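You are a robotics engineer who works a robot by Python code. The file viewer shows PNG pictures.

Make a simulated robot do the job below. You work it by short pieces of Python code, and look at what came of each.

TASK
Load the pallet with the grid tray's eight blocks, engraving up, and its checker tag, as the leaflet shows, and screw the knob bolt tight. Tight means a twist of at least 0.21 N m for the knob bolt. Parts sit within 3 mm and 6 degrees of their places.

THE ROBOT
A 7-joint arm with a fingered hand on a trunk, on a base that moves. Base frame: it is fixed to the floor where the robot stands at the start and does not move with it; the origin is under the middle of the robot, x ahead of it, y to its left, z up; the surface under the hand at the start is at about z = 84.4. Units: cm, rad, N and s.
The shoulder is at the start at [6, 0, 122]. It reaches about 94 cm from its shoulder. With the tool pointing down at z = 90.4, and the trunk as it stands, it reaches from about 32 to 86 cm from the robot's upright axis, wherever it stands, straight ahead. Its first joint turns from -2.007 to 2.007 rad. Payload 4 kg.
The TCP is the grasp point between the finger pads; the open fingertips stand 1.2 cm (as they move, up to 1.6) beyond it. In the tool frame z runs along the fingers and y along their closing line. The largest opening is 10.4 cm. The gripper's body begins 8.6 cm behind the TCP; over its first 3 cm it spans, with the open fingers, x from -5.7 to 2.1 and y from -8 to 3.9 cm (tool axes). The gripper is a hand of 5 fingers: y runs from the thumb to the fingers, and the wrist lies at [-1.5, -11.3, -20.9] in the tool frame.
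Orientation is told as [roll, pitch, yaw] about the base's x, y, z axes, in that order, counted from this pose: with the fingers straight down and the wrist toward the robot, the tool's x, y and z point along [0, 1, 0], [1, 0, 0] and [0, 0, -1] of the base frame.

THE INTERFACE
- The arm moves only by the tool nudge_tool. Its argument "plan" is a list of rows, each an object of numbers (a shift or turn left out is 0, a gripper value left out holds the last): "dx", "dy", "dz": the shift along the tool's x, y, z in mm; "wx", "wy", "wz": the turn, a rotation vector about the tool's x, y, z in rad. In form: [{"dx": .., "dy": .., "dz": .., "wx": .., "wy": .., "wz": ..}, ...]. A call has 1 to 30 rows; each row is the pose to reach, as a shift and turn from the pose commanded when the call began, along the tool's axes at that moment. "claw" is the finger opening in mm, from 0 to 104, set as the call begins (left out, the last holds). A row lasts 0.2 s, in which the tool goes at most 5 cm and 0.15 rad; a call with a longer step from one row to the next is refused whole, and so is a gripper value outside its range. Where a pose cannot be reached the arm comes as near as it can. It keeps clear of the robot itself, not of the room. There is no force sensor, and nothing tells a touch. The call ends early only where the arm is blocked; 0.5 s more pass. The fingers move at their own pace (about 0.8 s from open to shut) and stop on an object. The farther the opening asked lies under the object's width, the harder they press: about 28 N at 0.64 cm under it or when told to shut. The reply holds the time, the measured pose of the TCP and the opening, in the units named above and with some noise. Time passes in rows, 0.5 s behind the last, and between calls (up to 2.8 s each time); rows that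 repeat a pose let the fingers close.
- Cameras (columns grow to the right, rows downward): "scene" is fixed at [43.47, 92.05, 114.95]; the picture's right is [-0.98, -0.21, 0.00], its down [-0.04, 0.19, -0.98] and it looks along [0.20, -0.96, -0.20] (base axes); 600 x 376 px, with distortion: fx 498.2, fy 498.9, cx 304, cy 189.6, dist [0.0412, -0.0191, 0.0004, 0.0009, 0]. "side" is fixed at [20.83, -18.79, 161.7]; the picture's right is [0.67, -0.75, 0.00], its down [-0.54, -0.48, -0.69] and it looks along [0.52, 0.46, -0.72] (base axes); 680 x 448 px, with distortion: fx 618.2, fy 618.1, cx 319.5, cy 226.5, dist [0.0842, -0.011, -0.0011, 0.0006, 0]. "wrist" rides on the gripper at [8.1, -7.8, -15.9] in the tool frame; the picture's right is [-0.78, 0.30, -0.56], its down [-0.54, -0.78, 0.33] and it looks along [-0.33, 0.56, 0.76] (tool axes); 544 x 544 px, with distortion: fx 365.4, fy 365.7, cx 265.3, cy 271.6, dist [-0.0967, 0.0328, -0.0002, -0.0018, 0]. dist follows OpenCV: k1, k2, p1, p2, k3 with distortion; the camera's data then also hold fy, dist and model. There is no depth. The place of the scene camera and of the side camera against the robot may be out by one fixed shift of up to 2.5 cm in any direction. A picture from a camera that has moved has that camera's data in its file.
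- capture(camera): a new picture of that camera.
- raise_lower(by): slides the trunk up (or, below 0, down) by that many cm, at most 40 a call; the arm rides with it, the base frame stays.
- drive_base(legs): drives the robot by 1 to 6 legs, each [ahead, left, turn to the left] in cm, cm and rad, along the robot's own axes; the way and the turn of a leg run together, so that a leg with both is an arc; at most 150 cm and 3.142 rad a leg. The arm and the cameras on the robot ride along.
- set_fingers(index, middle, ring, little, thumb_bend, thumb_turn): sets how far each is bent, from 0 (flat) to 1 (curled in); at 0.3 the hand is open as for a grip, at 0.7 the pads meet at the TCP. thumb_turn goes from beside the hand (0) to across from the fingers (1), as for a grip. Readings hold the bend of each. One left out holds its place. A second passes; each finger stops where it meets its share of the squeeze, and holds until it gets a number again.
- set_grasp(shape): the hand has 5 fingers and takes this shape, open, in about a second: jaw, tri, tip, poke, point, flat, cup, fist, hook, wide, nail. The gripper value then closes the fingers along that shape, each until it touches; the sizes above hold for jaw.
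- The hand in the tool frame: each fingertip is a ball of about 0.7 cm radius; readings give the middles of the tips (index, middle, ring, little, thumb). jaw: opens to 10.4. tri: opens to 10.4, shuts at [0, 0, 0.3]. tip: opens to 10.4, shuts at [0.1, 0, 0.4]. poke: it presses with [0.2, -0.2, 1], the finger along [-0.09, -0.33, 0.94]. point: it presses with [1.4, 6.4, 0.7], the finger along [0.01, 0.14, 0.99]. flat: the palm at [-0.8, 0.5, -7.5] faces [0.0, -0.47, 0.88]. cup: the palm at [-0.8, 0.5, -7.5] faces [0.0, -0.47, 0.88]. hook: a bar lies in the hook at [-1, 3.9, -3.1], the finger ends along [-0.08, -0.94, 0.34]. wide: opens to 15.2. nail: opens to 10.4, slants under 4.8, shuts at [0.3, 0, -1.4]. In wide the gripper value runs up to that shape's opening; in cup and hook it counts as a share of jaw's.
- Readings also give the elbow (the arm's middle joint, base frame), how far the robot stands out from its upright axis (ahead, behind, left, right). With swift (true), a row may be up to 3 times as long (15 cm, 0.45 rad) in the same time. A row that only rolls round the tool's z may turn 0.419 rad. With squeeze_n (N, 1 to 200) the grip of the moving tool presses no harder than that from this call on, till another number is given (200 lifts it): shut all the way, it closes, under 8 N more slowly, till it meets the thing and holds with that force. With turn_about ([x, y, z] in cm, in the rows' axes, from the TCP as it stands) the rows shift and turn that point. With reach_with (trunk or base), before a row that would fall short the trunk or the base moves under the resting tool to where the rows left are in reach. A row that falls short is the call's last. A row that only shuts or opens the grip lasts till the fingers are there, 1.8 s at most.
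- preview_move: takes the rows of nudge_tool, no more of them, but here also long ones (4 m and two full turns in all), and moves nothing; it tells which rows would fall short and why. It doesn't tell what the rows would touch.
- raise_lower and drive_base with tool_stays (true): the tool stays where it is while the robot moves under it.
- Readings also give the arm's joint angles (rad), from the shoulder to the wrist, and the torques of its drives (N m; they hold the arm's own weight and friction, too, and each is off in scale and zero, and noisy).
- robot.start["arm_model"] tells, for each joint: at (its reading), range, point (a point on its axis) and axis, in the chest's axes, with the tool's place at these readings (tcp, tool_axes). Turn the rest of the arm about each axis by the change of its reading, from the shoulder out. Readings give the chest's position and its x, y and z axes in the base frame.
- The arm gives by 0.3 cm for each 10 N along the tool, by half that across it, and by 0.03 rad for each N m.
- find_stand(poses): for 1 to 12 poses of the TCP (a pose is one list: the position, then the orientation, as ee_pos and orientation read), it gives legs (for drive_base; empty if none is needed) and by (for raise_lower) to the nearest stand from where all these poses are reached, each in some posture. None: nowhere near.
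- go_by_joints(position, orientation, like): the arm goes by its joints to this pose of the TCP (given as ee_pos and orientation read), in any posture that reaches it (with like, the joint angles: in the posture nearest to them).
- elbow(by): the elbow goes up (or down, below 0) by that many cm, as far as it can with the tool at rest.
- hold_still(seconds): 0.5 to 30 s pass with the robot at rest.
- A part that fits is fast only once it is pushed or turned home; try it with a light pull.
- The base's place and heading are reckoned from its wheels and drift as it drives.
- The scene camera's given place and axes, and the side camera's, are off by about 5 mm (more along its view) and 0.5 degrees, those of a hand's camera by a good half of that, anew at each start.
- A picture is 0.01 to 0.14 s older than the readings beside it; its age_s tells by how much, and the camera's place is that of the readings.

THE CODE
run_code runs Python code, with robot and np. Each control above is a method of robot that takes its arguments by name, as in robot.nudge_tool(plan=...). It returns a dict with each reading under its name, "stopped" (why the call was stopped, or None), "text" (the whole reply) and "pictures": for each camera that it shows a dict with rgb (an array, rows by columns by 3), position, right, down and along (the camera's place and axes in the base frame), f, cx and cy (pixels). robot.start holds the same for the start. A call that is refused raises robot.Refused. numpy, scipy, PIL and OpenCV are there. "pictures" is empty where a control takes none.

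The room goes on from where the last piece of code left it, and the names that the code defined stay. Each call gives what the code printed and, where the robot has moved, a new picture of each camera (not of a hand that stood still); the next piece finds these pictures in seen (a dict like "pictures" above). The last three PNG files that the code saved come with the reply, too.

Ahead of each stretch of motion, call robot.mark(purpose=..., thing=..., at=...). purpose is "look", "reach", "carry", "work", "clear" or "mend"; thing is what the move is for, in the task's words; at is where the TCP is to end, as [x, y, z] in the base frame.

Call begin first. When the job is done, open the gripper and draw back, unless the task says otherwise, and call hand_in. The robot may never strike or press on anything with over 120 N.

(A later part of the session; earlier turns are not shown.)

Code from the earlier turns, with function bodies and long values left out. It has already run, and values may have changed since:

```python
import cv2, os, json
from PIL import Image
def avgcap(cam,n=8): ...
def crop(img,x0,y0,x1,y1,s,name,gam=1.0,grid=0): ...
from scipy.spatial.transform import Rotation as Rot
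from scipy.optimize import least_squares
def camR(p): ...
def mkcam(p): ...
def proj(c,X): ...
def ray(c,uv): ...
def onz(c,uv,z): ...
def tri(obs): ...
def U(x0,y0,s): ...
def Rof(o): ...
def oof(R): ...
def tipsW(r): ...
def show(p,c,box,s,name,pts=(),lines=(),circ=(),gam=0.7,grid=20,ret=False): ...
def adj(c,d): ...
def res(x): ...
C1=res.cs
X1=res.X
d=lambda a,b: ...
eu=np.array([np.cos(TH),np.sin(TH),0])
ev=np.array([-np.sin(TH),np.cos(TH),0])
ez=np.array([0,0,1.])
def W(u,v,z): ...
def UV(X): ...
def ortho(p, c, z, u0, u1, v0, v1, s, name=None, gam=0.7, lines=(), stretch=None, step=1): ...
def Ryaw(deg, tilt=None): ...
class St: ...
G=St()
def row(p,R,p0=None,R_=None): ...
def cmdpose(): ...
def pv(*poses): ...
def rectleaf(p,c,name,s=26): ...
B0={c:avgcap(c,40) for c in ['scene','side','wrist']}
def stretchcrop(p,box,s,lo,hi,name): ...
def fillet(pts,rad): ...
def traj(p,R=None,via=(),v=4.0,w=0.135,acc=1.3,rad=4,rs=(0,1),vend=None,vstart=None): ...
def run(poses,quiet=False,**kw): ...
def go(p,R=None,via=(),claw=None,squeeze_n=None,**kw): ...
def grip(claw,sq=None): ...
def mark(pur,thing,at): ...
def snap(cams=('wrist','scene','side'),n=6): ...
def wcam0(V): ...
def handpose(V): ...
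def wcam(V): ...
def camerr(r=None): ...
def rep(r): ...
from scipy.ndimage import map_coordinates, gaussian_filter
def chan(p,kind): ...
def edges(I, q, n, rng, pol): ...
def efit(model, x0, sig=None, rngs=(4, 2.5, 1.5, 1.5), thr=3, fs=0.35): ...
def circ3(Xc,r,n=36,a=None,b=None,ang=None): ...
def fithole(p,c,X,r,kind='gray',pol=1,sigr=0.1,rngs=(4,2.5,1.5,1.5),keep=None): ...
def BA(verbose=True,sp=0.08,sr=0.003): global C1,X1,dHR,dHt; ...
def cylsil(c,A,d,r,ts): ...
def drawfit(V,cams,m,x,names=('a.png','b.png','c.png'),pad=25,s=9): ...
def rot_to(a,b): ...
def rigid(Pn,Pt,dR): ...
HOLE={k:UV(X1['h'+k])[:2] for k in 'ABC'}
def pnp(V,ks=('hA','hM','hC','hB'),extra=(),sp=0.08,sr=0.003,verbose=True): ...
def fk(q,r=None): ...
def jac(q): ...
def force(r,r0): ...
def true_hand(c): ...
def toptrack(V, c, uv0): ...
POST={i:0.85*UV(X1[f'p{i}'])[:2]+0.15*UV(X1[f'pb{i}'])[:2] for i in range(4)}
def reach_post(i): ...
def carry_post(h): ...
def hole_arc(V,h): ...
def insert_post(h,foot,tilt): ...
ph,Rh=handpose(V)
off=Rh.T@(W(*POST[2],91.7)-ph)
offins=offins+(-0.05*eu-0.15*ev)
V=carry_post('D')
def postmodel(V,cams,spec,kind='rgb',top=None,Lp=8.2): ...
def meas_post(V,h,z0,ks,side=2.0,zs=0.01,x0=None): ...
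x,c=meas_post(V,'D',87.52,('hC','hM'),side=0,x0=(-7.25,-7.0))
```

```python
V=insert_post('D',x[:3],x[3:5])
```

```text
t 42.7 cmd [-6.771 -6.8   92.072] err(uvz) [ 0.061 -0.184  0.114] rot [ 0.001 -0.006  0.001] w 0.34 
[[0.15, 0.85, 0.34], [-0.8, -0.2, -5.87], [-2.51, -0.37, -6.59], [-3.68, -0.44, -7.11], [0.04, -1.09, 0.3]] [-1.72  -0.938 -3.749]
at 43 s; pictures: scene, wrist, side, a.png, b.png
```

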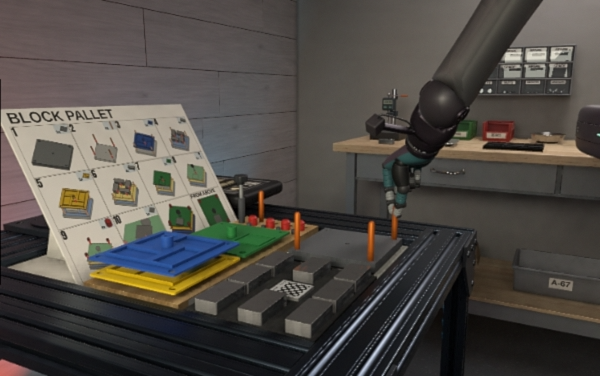

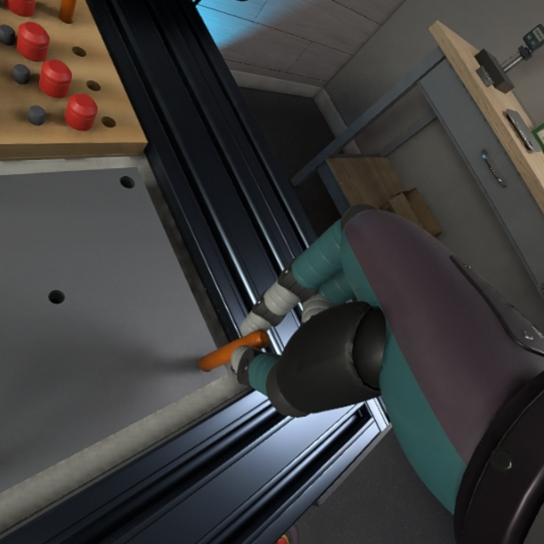

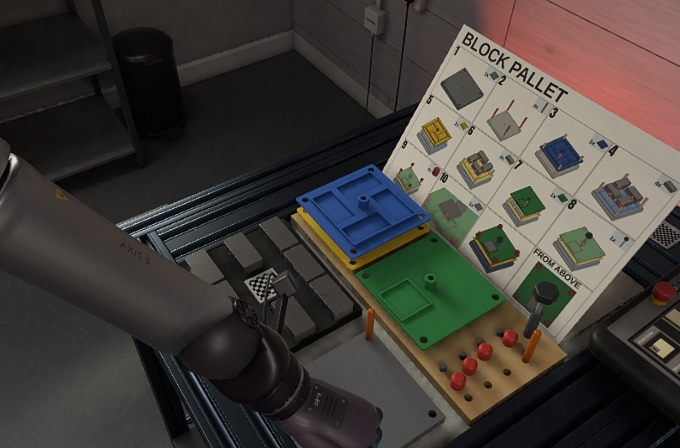

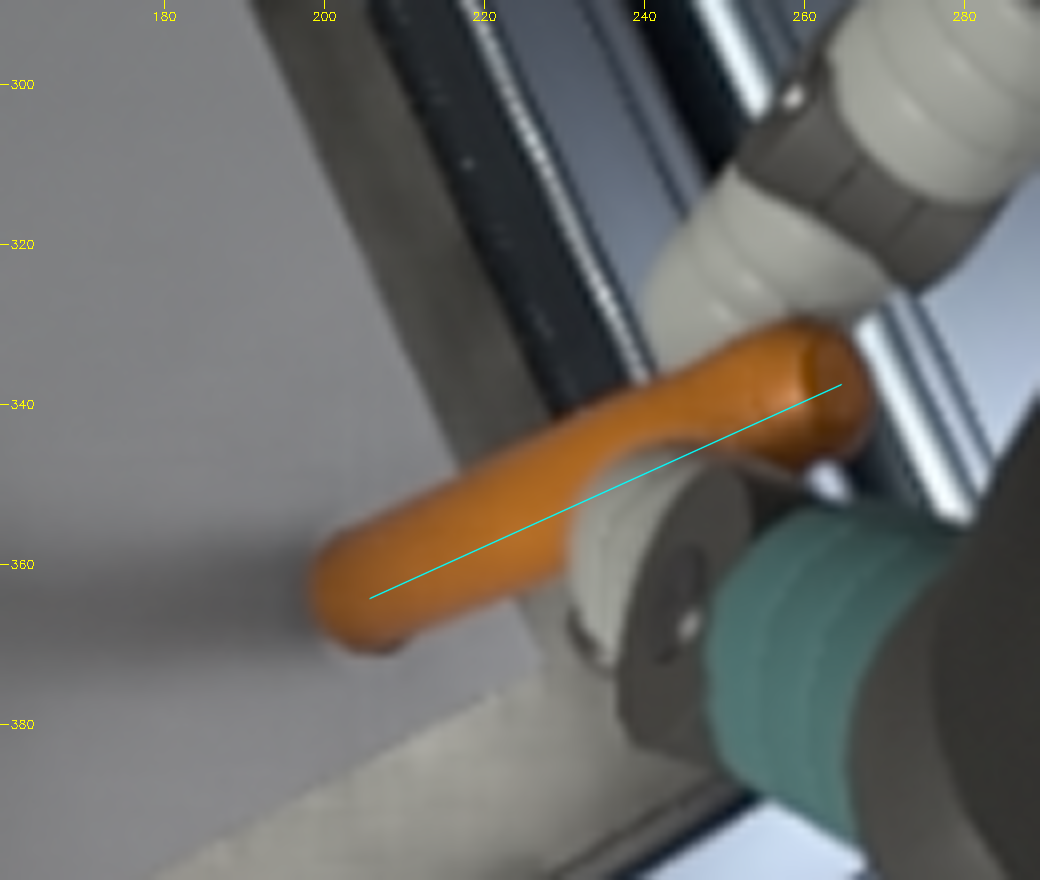

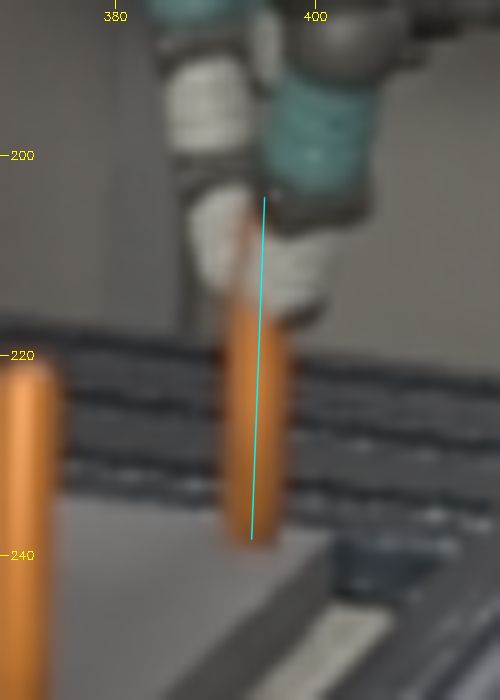

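```python
V=reach_post(3)
ph,Rh=handpose(V); off=Rh.T@(W(*POST[3],91.7)-ph)
show(V['scene'],C1['scene'],(220,150,410,280),7,'b.png',lines=[[W(*HOLE[h],86.5),W(*HOLE[h],93.15)] for h in 'ABD'])
Vk=V
```

```text
t 44.1 cmd [-6.771 -6.8   92.072] err(uvz) [ 0.131 -0.175 -0.038] rot [ 0.    -0.002  0.002] w 1.93 
t 47.2 cmd [22.756 -7.568 92.05 ] err(uvz) [ 0.18  -0.154  0.063] rot [-0.003 -0.007  0.003] w 1.95 
post in tool [ 0.049 -0.164  0.412] [[-0.01, 1.76, 0.45], [-0.82, -0.38, -4.67], [-2.49, -0.65, -5.56], [-3.63, -0.72, -6.21], [-0.02, -1.73, 0.39]]
at 47 s; pictures: scene, wrist, side, a.png, b.png
```

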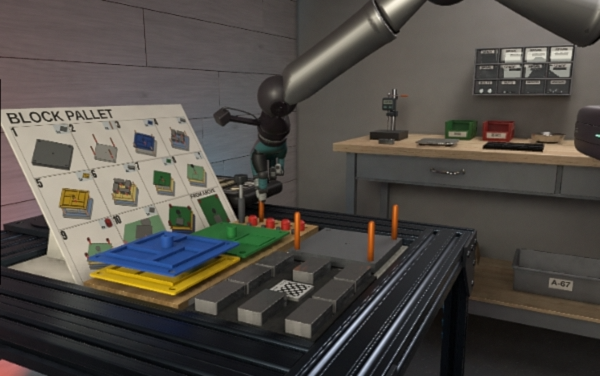

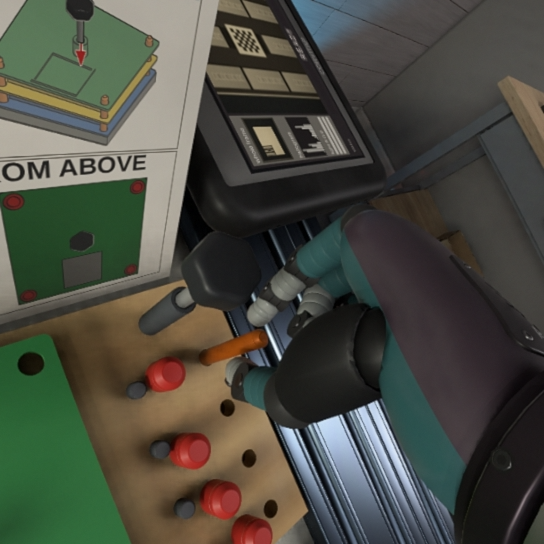

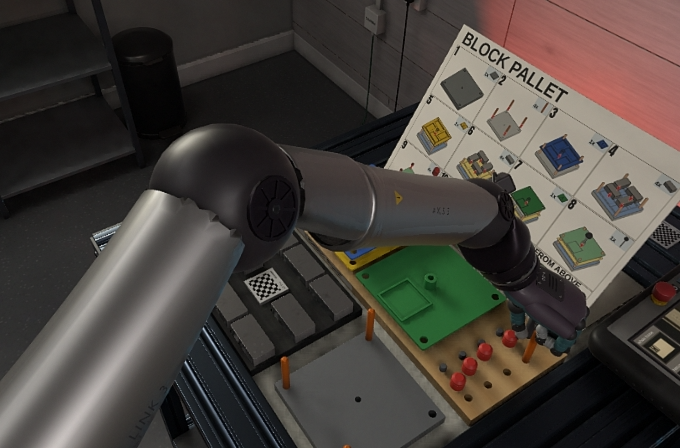

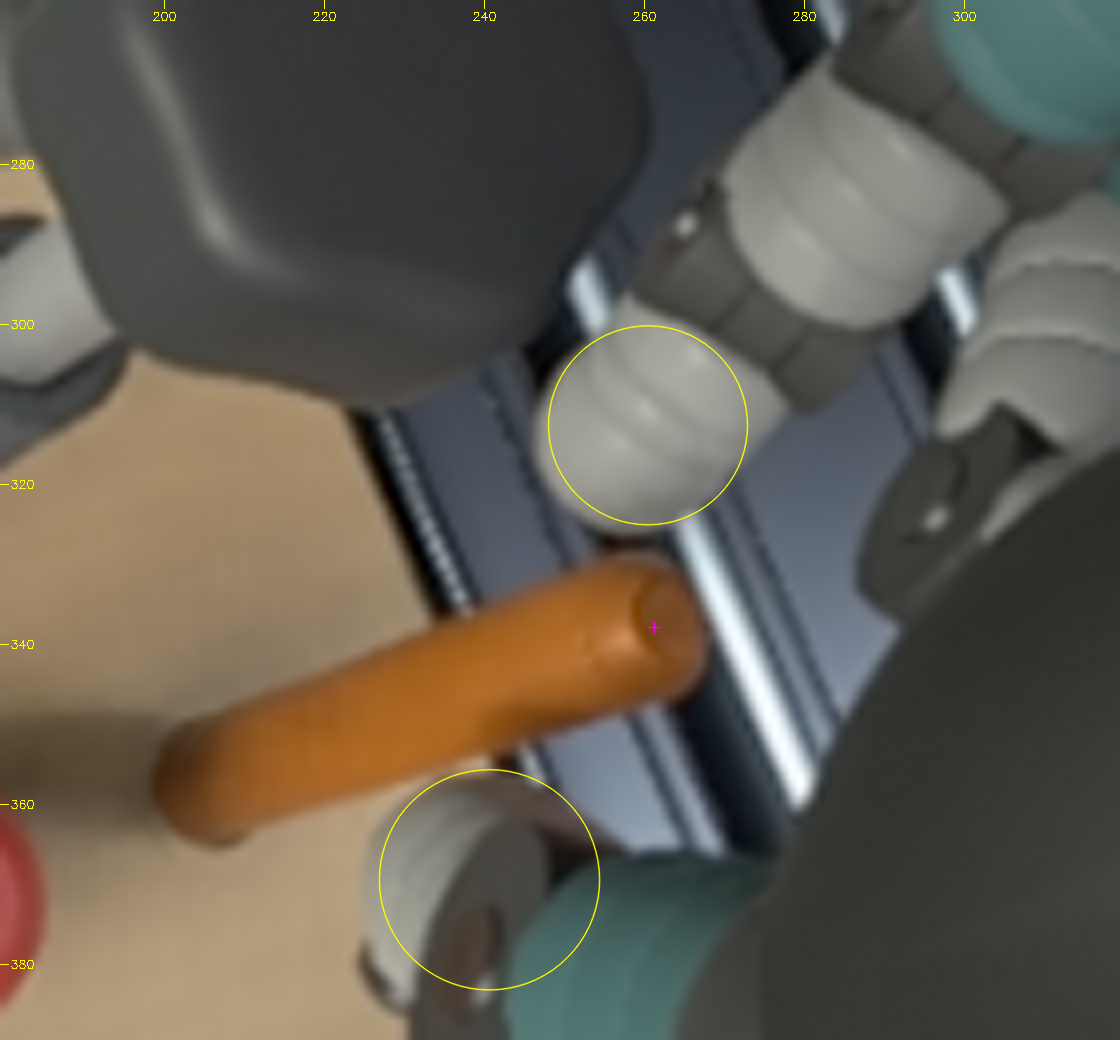

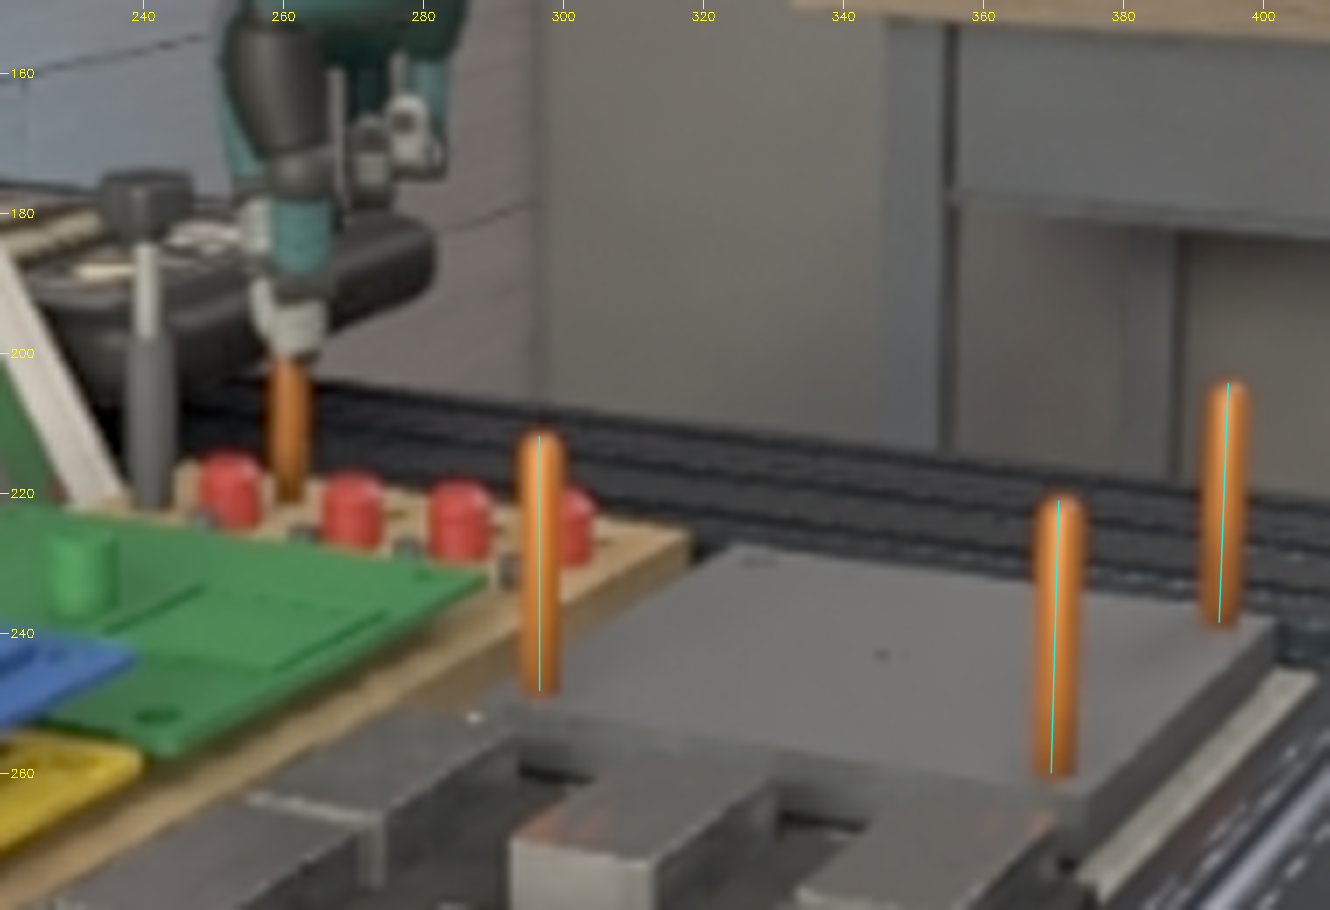

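```python
V=carry_post('C')
z0=87.6+(handpose(V)[0]-G.p)[2]
x,c=meas_post(V,'C',z0,(),side=0,zs=0.03)
```

```text
t 48.9 cmd [22.756 -7.568 92.05 ] err(uvz) [ 0.169 -0.16   0.039] rot [-0.004 -0.007  0.004] w 0.36 
[[0.09, 0.8, 0.37], [-0.78, -0.31, -5.41], [-2.47, -0.74, -6.18], [-3.61, -0.83, -6.77], [-0.01, -1.1, 0.36]]
t 51.3 cmd [ 6.818 -6.879 94.983] err(uvz) [-0.046 -0.07   0.143] rot [-0.004  0.     0.001] w 0.38 
[[0.09, 0.8, 0.37], [-0.82, -0.22, -5.92], [-2.52, -0.53, -6.6], [-3.71, -0.59, -7.05], [-0.01, -1.1, 0.36]]
arc [-0.096 -0.094  0.   ] (0.03, 14, 14)
pnp [ 0.054  0.023 -0.02   0.001 -0.002  0.001] 0.5941337596939595
[ 6.595 -7.068 87.785  0.022  0.048  0.5    0.201  8.2  ] foot-hole [-0.175 -0.193] (0.09, 69, 70) [262.87  337.471]
at 51 s; pictures: scene, wrist, side, a.png, b.png
```

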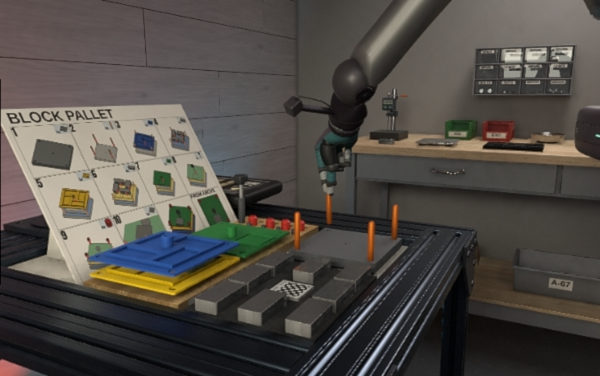

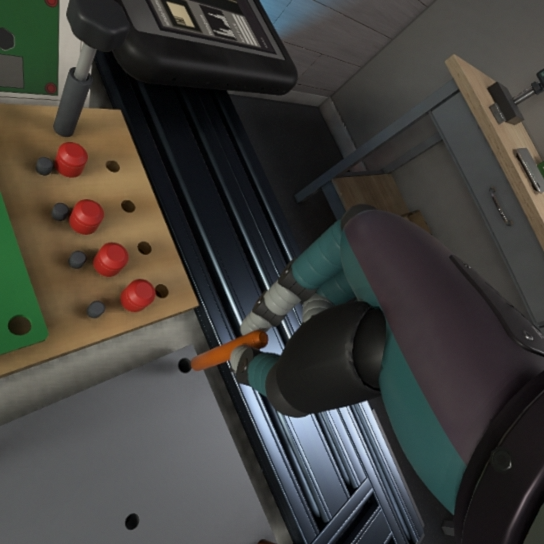

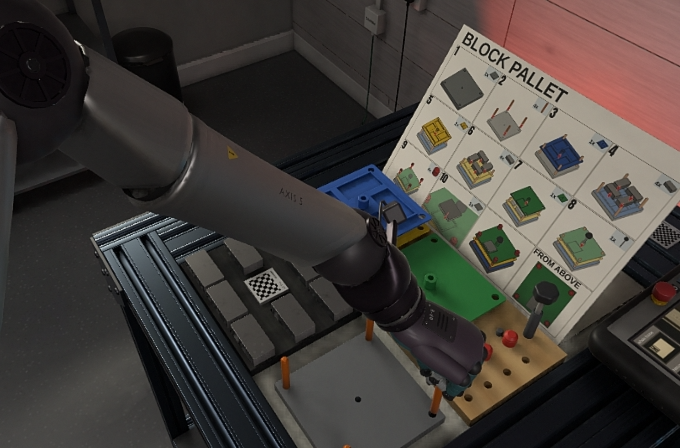

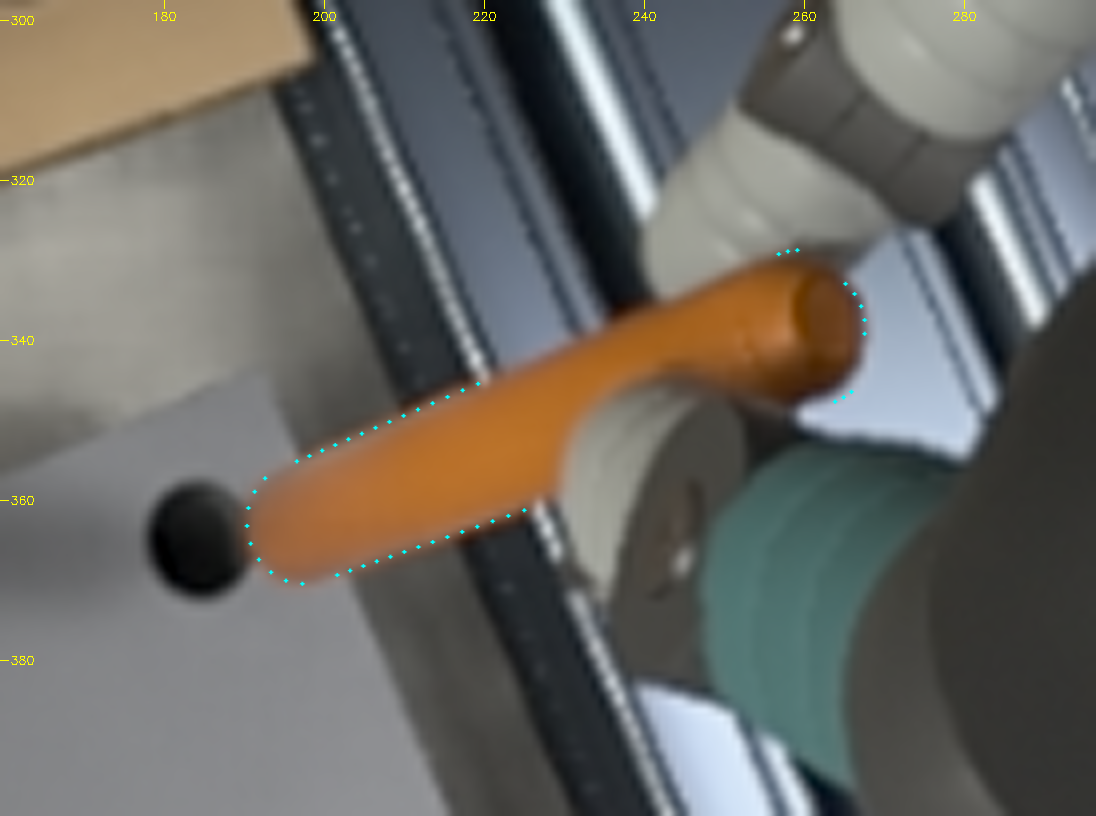

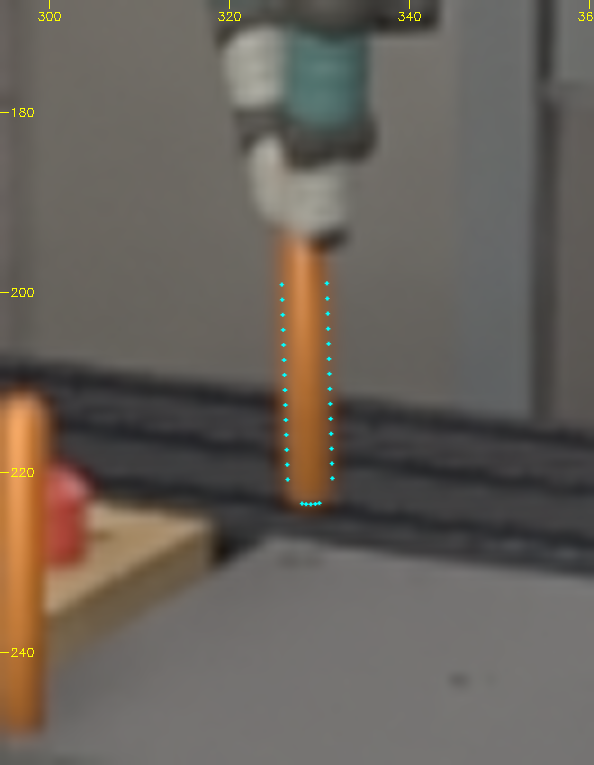

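```python
x,c=meas_post(V,'C',87.72,('hM',),side=2.2,zs=0.05,x0=x[:2])
```

```text
arc [-0.096 -0.094  0.   ] (0.03, 14, 14)
hM [-0.151 -0.05   0.   ] 0.41 (0.05, 36, 36)
pnp [ 0.041 -0.018 -0.13   0.    -0.002 -0.   ] 1.837987438639078
[ 6.607 -7.075 87.761  0.021  0.05   0.504  0.199  8.2  ] foot-hole [-0.164 -0.2  ] (0.13, 103, 107) [262.87  337.471]
at 51 s; pictures: a.png, b.png, c.png
```

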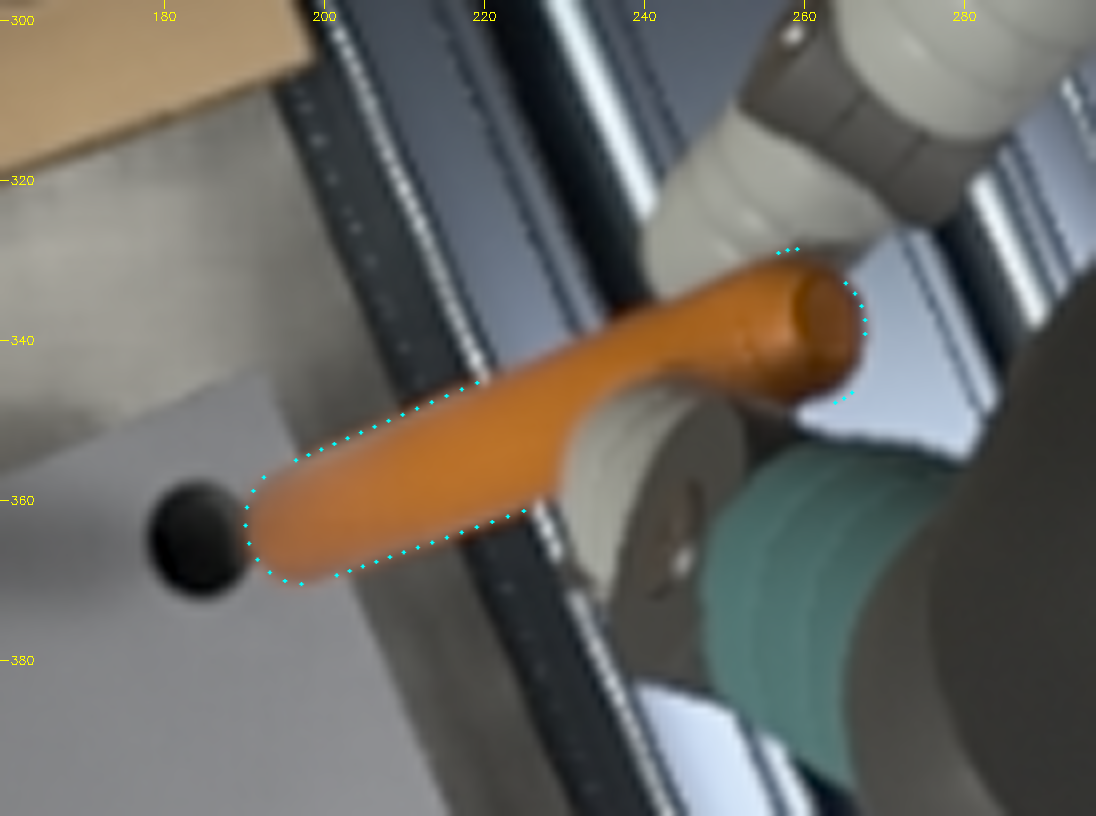

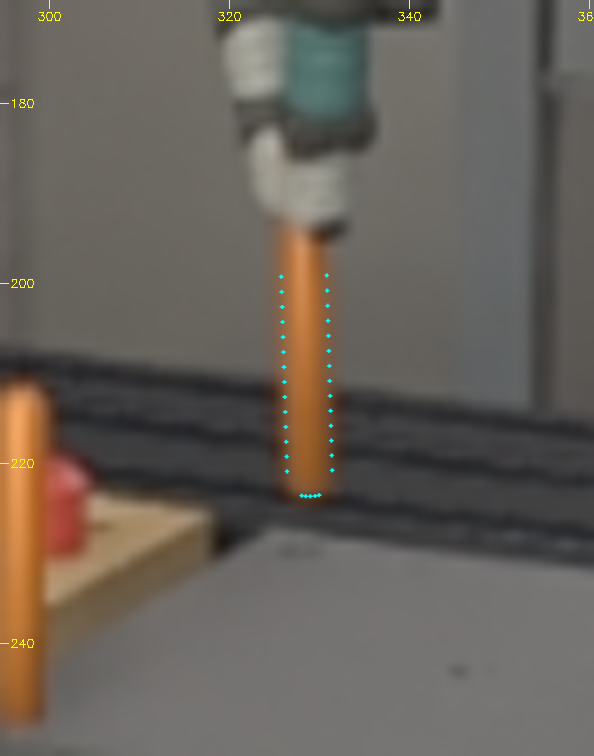

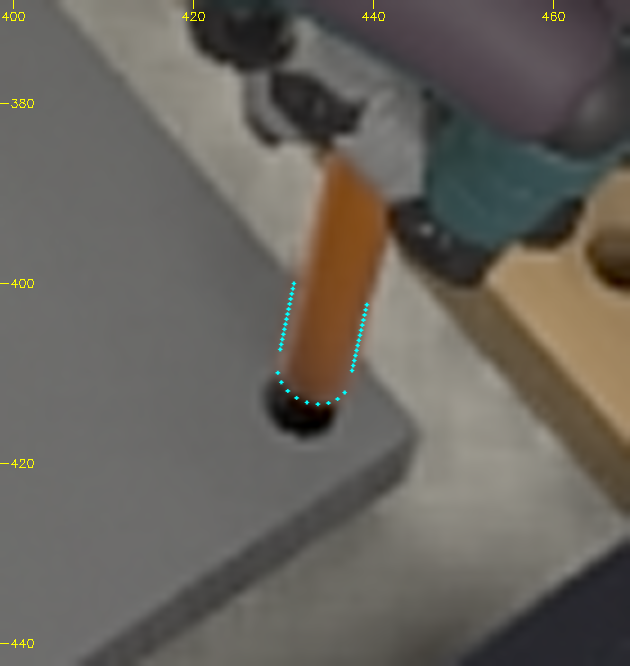

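```python
V=insert_post('C',x[:3],x[3:5]*0.9)
```

```text
t 53.3 cmd [ 6.847 -7.006 91.826] err(uvz) [ 0.044 -0.015  0.341] rot [-0.002 -0.006  0.002] w 0.38 
[[0.09, 0.8, 0.37], [-0.82, -0.22, -5.92], [-2.52, -0.53, -6.6], [-3.71, -0.59, -7.05], [-0.01, -1.1, 0.36]] [ 0.236 -1.657 -5.169]
at 53 s; pictures: scene, wrist, side, a.png, b.png
```

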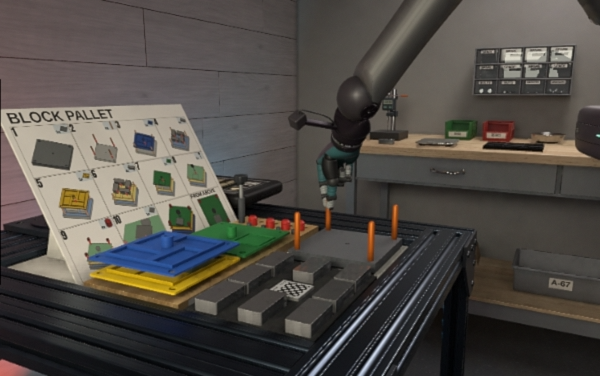

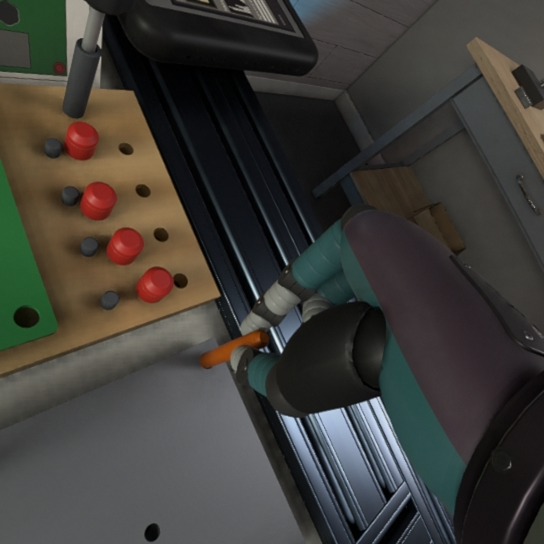

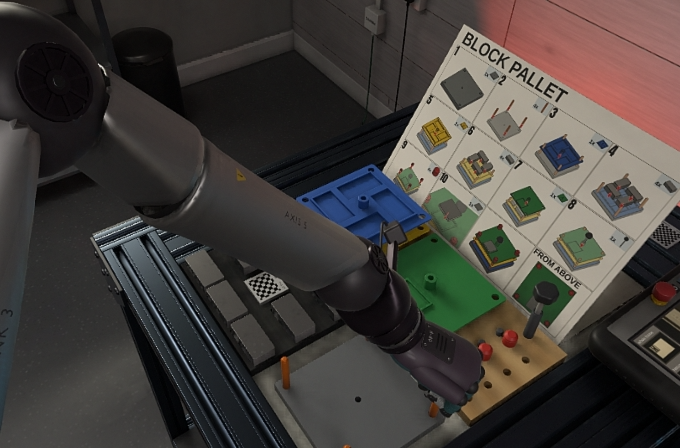

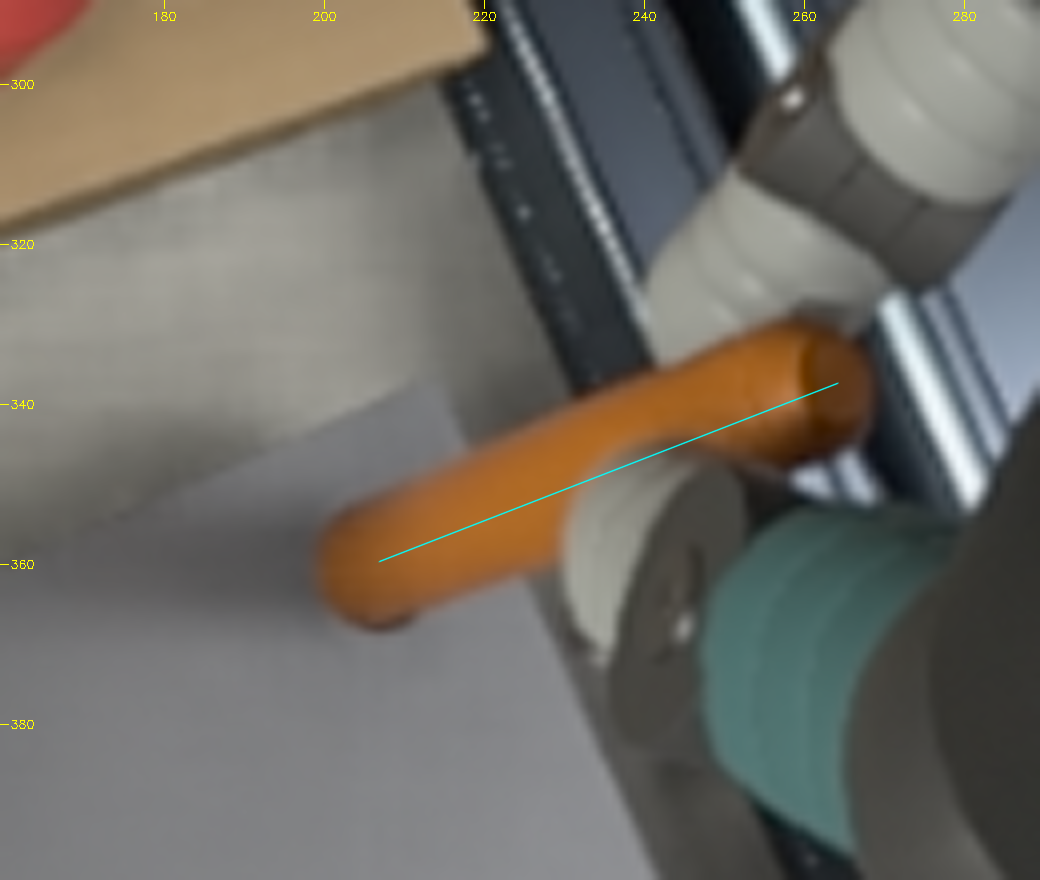

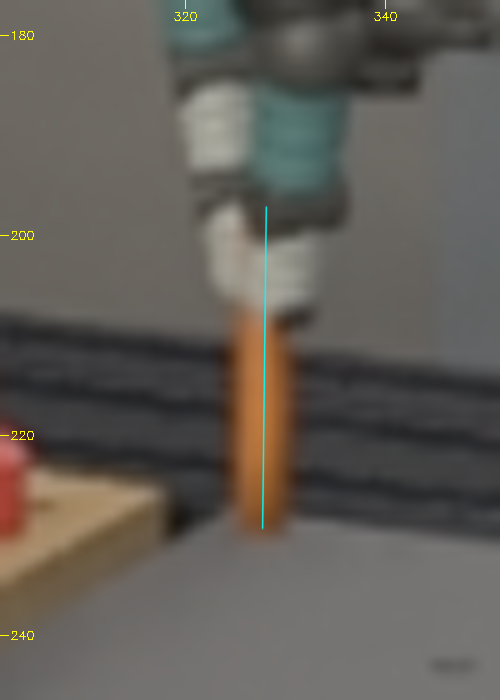

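```python
mark('clear','post',G.p+[0,0,4.5])
grip(20)
go(G.p+[0,0,4.5],v=3)
bb=UV(X1['b_boss']); print(bb)
mark('reach','blue tray',W(bb[0],bb[1],91.8))
r=robot.set_grasp(shape='tri'); G.r=r
go(W(bb[0],bb[1],94.6),Ryaw(0),via=[W(12,8,99),W(bb[0],bb[1]-1,98.5)],claw=32)
Vb=snap(); c=wcam(Vb)
show(Vb['wrist'],c,(0,100,400,544),2.8,'a.png',pts=[X1[k] for k in X1 if k[0] in 'by'])
print(G.r['fingertips'])
show(Vb['scene'],C1['scene'],(80,150,260,310),7,'b.png',pts=[X1[k] for k in X1 if k[0] in 'by'])
```

```text
t 54.7 cmd [ 6.847 -7.006 91.826] err(uvz) [-0.053 -0.177 -0.082] rot [-0.003 -0.003  0.   ] w 1.97 
t 56.0 cmd [ 6.847 -7.006 96.326] err(uvz) [-0.021 -0.247  0.045] rot [-0.002 -0.004  0.001] w 1.95 
[19.469 25.689 92.242]
t 60.2 cmd [19.469 25.689 94.6  ] err(uvz) [-0.067  0.032 -0.022] rot [-0.     0.     0.005] w 3.04 
[[0.79, 2.23, 0.38], [-0.88, 2.25, 0.37], [-2.54, -0.75, -5.5], [-3.56, -0.81, -6.2], [0.02, -2.44, 0.29]]
at 60 s; pictures: scene, wrist, side, a.png, b.png
```

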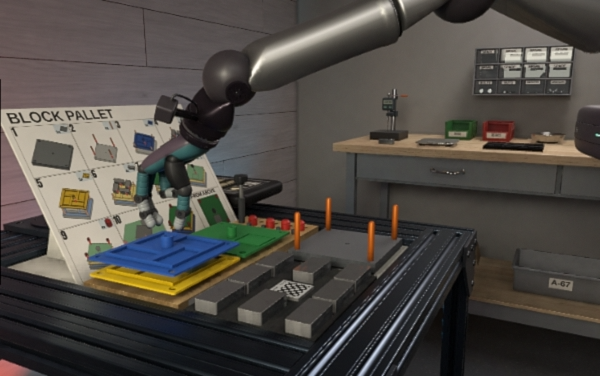

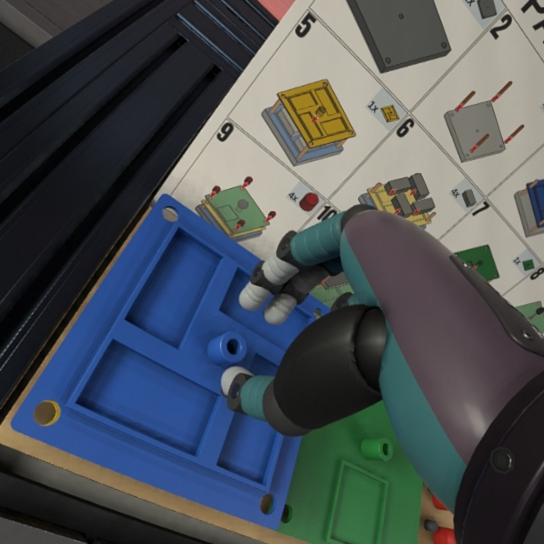

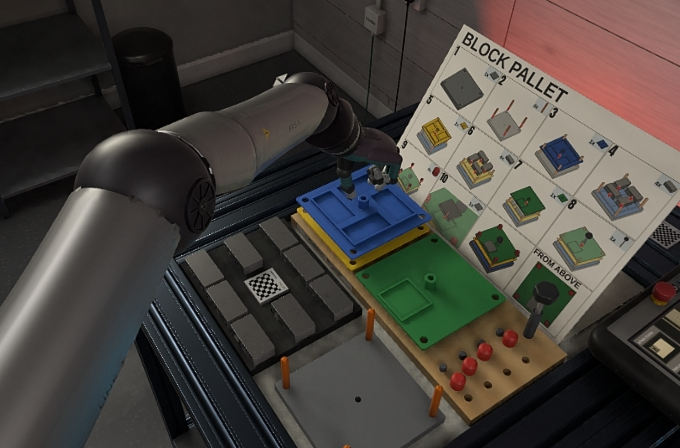

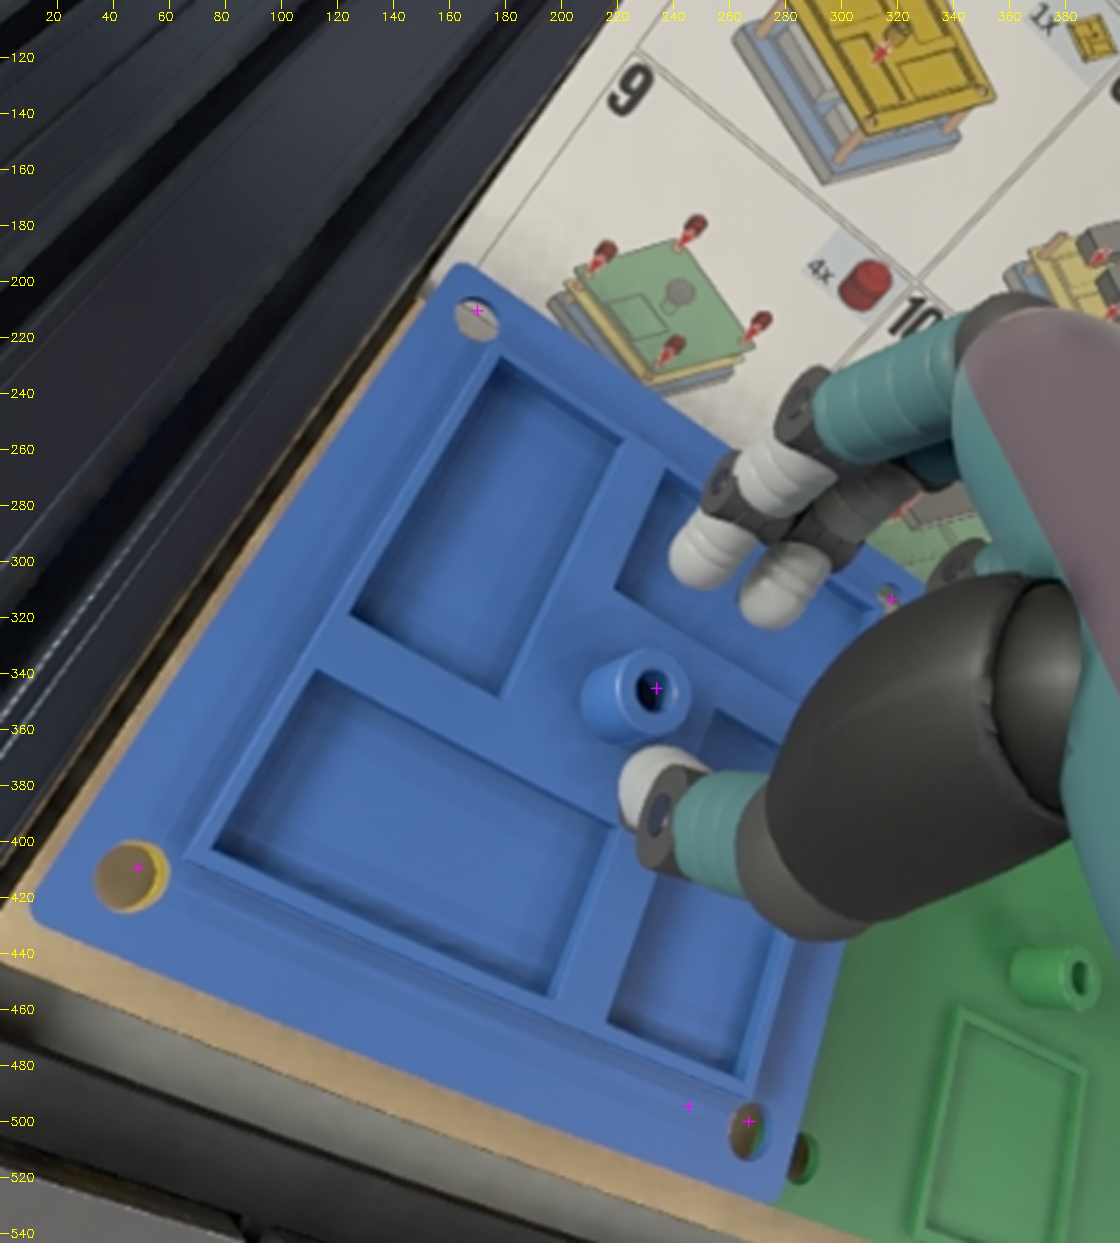

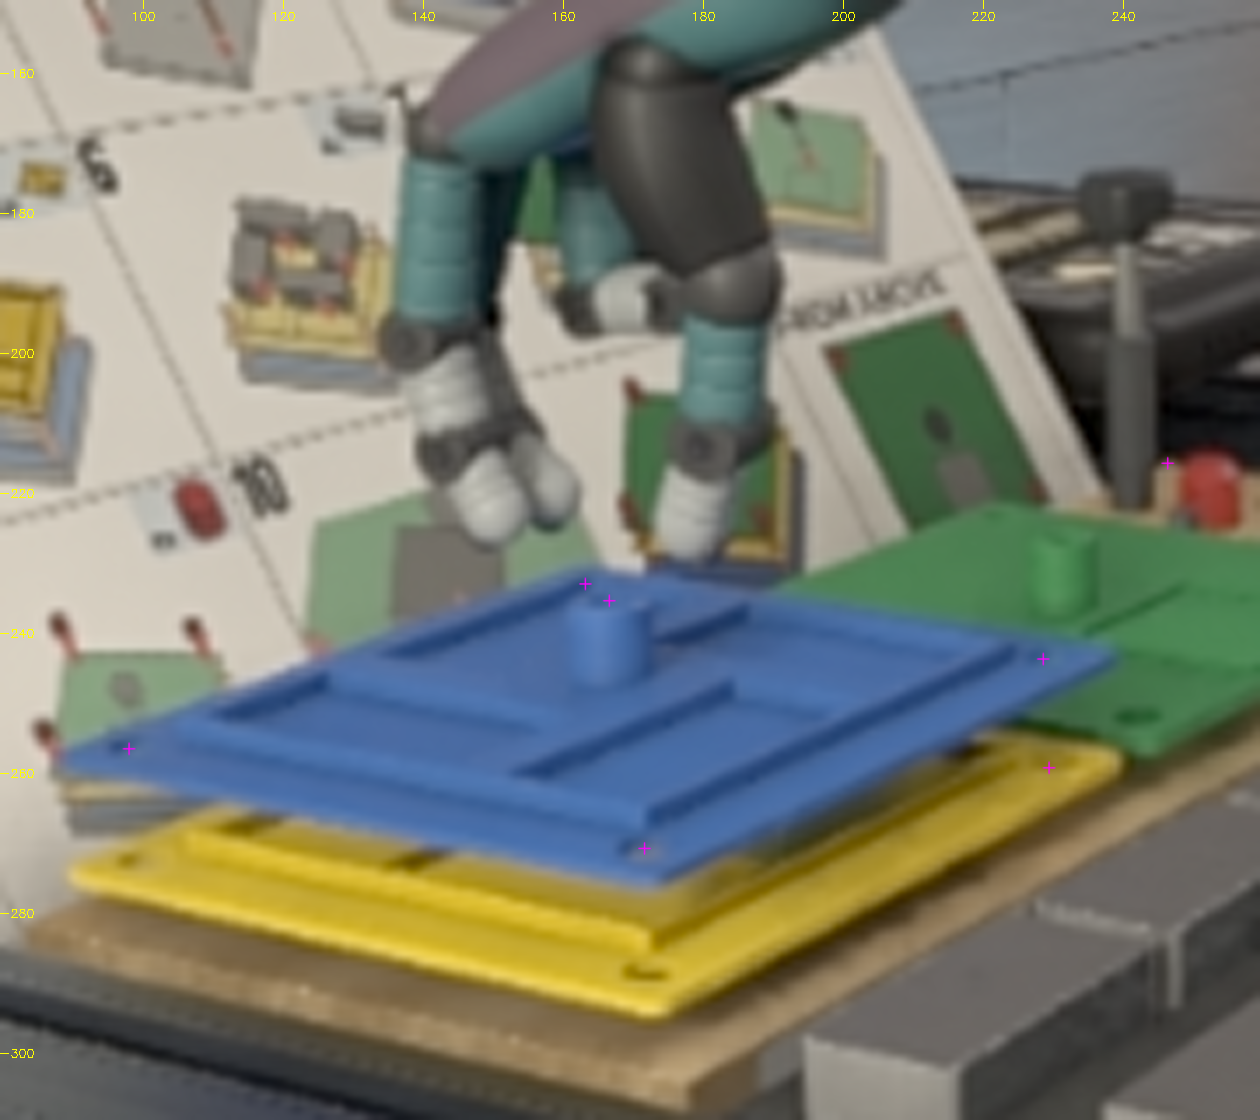

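```python
def efit(model,x0,sig=None,rngs=(4,2.5,1.5,1.5),thr=3,fs=0.35):
    x=np.array(x0,float); x0=x.copy()
    for rng in rngs:
        D=[]
        for ent in model(x):
            I,c,P,T,Po,pol=ent[:6]
            q=proj(c,P); t=proj(c,P+0.01*T)-q; n=np.c_[-t[:,1],t[:,0]]; n/=np.linalg.norm(n,axis=1)[:,None]+1e-12
            n*=np.sign(np.sum((proj(c,P+0.01*Po)-q)*n,1)+1e-12)[:,None]
            e,s=edges(I,q,n,rng,pol); w=(s>thr)*np.sqrt(np.clip(s/(np.percentile(s,75)+1e-6),0,1))
            if len(ent)>6 and ent[6] is not None:
                z=e+ent[7]*n; w=w*(map_coordinates(ent[6].astype(np.float32),[z[:,1],z[:,0]],order=1,mode='constant')>0.5)
            D.append((e,n,w))
        def res(y):
            o=[np.sum((proj(m[1],m[2])-e)*n,1)*w for m,(e,n,w) in zip(model(y),D)]
            if sig is not None: o.append((y-x0)/np.array(sig)*0.3)
            return np.concatenate(o)
        nd=sum(len(d[2]) for d in D)
        def res2(y):
            r=res(y); a=r[:nd]; return np.r_[np.sign(a)*fs*np.sqrt(np.log1p((a/fs)**2)),r[nd:]]
        s=least_squares(res2,x,x_scale='jac'); x=s.x
    rr=res(x)[:nd]; w=np.concatenate([d[2] for d in D])
    efit.info=(round(float(np.median(np.abs(rr[w>0]))),2) if (w>0).any() else None,int((w>0).sum()),len(w)); efit.D=D
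    return x
E3=np.c_[eu,ev,ez]
def frame(x): return W(x[0],x[1],x[2]),E3@Rot.from_rotvec([-x[5],x[4],0]).as_matrix()@Rot.from_rotvec([0,0,x[3]]).as_matrix()
def rect3(c0,hu,hv,z,n=8,inset=0.12):
    P=[];T=[];N=[]
    for (a,b,h1,h2) in ((np.array([1,0,0.]),np.array([0,1,0.]),hu,hv),(np.array([0,1,0.]),np.array([-1,0,0.]),hv,hu),(np.array([-1,0,0.]),np.array([0,-1,0.]),hu,hv),(np.array([0,-1,0.]),np.array([1,0,0.]),hv,hu)):
        s=np.linspace(-1+inset,1-inset,n)*h2
        P.append(np.r_[c0,z]+a*h1+s[:,None]*b); T.append(np.tile(b,(n,1))); N.append(np.tile(a,(n,1)))
    return np.concatenate(P),np.concatenate(T),np.concatenate(N)
def cmask(p,col):
    im=p['f32']; R_,G_,B_=im[...,0],im[...,1],im[...,2]
    if col=='blue': return (B_>1.45*R_+4)&(B_>1.22*G_)
    if col=='yellow': return (R_>1.7*B_+8)&(G_>1.5*B_+6)&(G_>0.68*R_)
    if col=='green': return (G_>1.45*R_+4)&(G_>1.25*B_)
ux,uy=np.array([1,0,0.]),np.array([0,1,0.])
def pockets(g,chir):
    a,w,l=g['a'],g['w'],g['l']; out=[]
    c=np.array([-(a-w/2),chir*(a-l/2)]); h=np.array([w/2,l/2])
    for k in range(4):
        out.append((c.copy(),h.copy())); c=np.array([c[1],-c[0]]); h=h[::-1]
    return out
GEO=dict(hr=0.6,half=8.05,deck=0.5,a=5.98,w=3.6,l=7.1,br=0.82,bh=2.3,pitch=6.82)
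def traymodel(views,col,free=(),chir=1,geo=None,parts='hopb'):
    geo=GEO if geo is None else geo
    pre=[(p['f32'],chan(p,'gray'),c,cmask(p,col),far) for p,c,far in views]
    def m(x):
        g=dict(geo); g.update(zip(free,x[6:6+len(free)])); o,R=frame(x); out=[]
        for I,Ig,c,M,far in pre:
            def add(P,T,N,J,off): out.append((J,c,o+P@R.T,T@R.T,N@R.T,0,M,off))
            if 'h' in parts and far<2:
                hs=[circ3(np.array([su*g['pitch'],sv*g['pitch'],0]),g['hr'],n=20 if not far else 12,a=ux,b=uy) for su in(1,-1) for sv in (1,-1)]
                add(*[np.concatenate(z) for z in zip(*hs)],I,2.5 if not far else 1.5)
            if 'o' in parts:
                P,T,N=rect3([0,0],g['half'],g['half'],0,n=12)
                cl=R.T@(c['C']-o); facing=np.sum((cl-P)*N,1)>0; P=P-facing[:,None]*[0,0,g.get('th',0.3)]
                add(P,T,N,I,-2.5 if not far else -1.5)
            if 'p' in parts and far<2 and col!='green':
                ps=[rect3(cc,h[0],h[1],g['deck'],n=6,inset=0.25) for cc,h in pockets(g,chir)]
                P,T,N=[np.concatenate(z) for z in zip(*ps)]; add(P,T,N,Ig,1.5)
            if 'b' in parts and far<2:
                add(*circ3(np.array([0,0,g['bh']]),0.45,n=16,a=ux,b=uy),Ig,2.0 if not far else 1.2)
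        return out
    return m
def drawm(views,m,x,names=('a.png','b.png','c.png'),pad=15,maxs=9):
    for (p,c,far),nm in zip(views,names):
        ents=[(e,d) for e,d in zip(m(x),efit.D) if e[1] is c]
        q=np.concatenate([proj(c,e[2]) for e,d in ents]); w=np.concatenate([d[2] for e,d in ents]); H,Wd=p['f32'].shape[:2]
        lo=np.clip(q.min(0)-pad,0,[Wd,H]); hi=np.clip(q.max(0)+pad,0,[Wd,H]); s_=max(1,int(min(maxs,1300/max(hi-lo))))
        im=show(p,c,(lo[0],lo[1],hi[0],hi[1]),s_,None,ret=True); x0,y0=int(lo[0]),int(lo[1])
        for a,ww in zip(q,w): cv2.circle(im,tuple(int(v) for v in np.round(np.clip(((a-[x0,y0]+0.5)*s_-0.5),-3000,3000)*16)),24,(0,255,255) if ww>0 else (255,0,0),-1,cv2.LINE_AA,4)
        Image.fromarray(im).save(nm)
views=[(Vb['wrist'],wcam(Vb),0),(B0['side'],C1['side'],1),(B0['wrist'],C1['w0'],1),(B0['scene'],C1['scene'],2)]
free=('hr','half','deck','a','w','l','bh','pitch')
m=traymodel(views,'blue',free)
x=efit(m,[19.5,25.75,89.95,0,0,0]+[GEO[k] for k in free],rngs=(5,3,2,1.5),thr=1.5); print(x[:6],dict(zip(free,np.round(x[6:],3))),efit.info); drawm(views,m,x)
xb=x
```

```text
[19.401 25.707 90.047  0.003 -0.001 -0.   ] {'hr': np.float64(0.569), 'half': np.float64(7.992), 'deck': np.float64(0.458), 'a': np.float64(5.965), 'w': np.float64(3.62), 'l': np.float64(7.114), 'bh': np.float64(2.201), 'pitch': np.float64(6.796)} (0.25, 577, 704)
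at 60 s; pictures: a.png, b.png, c.png
```

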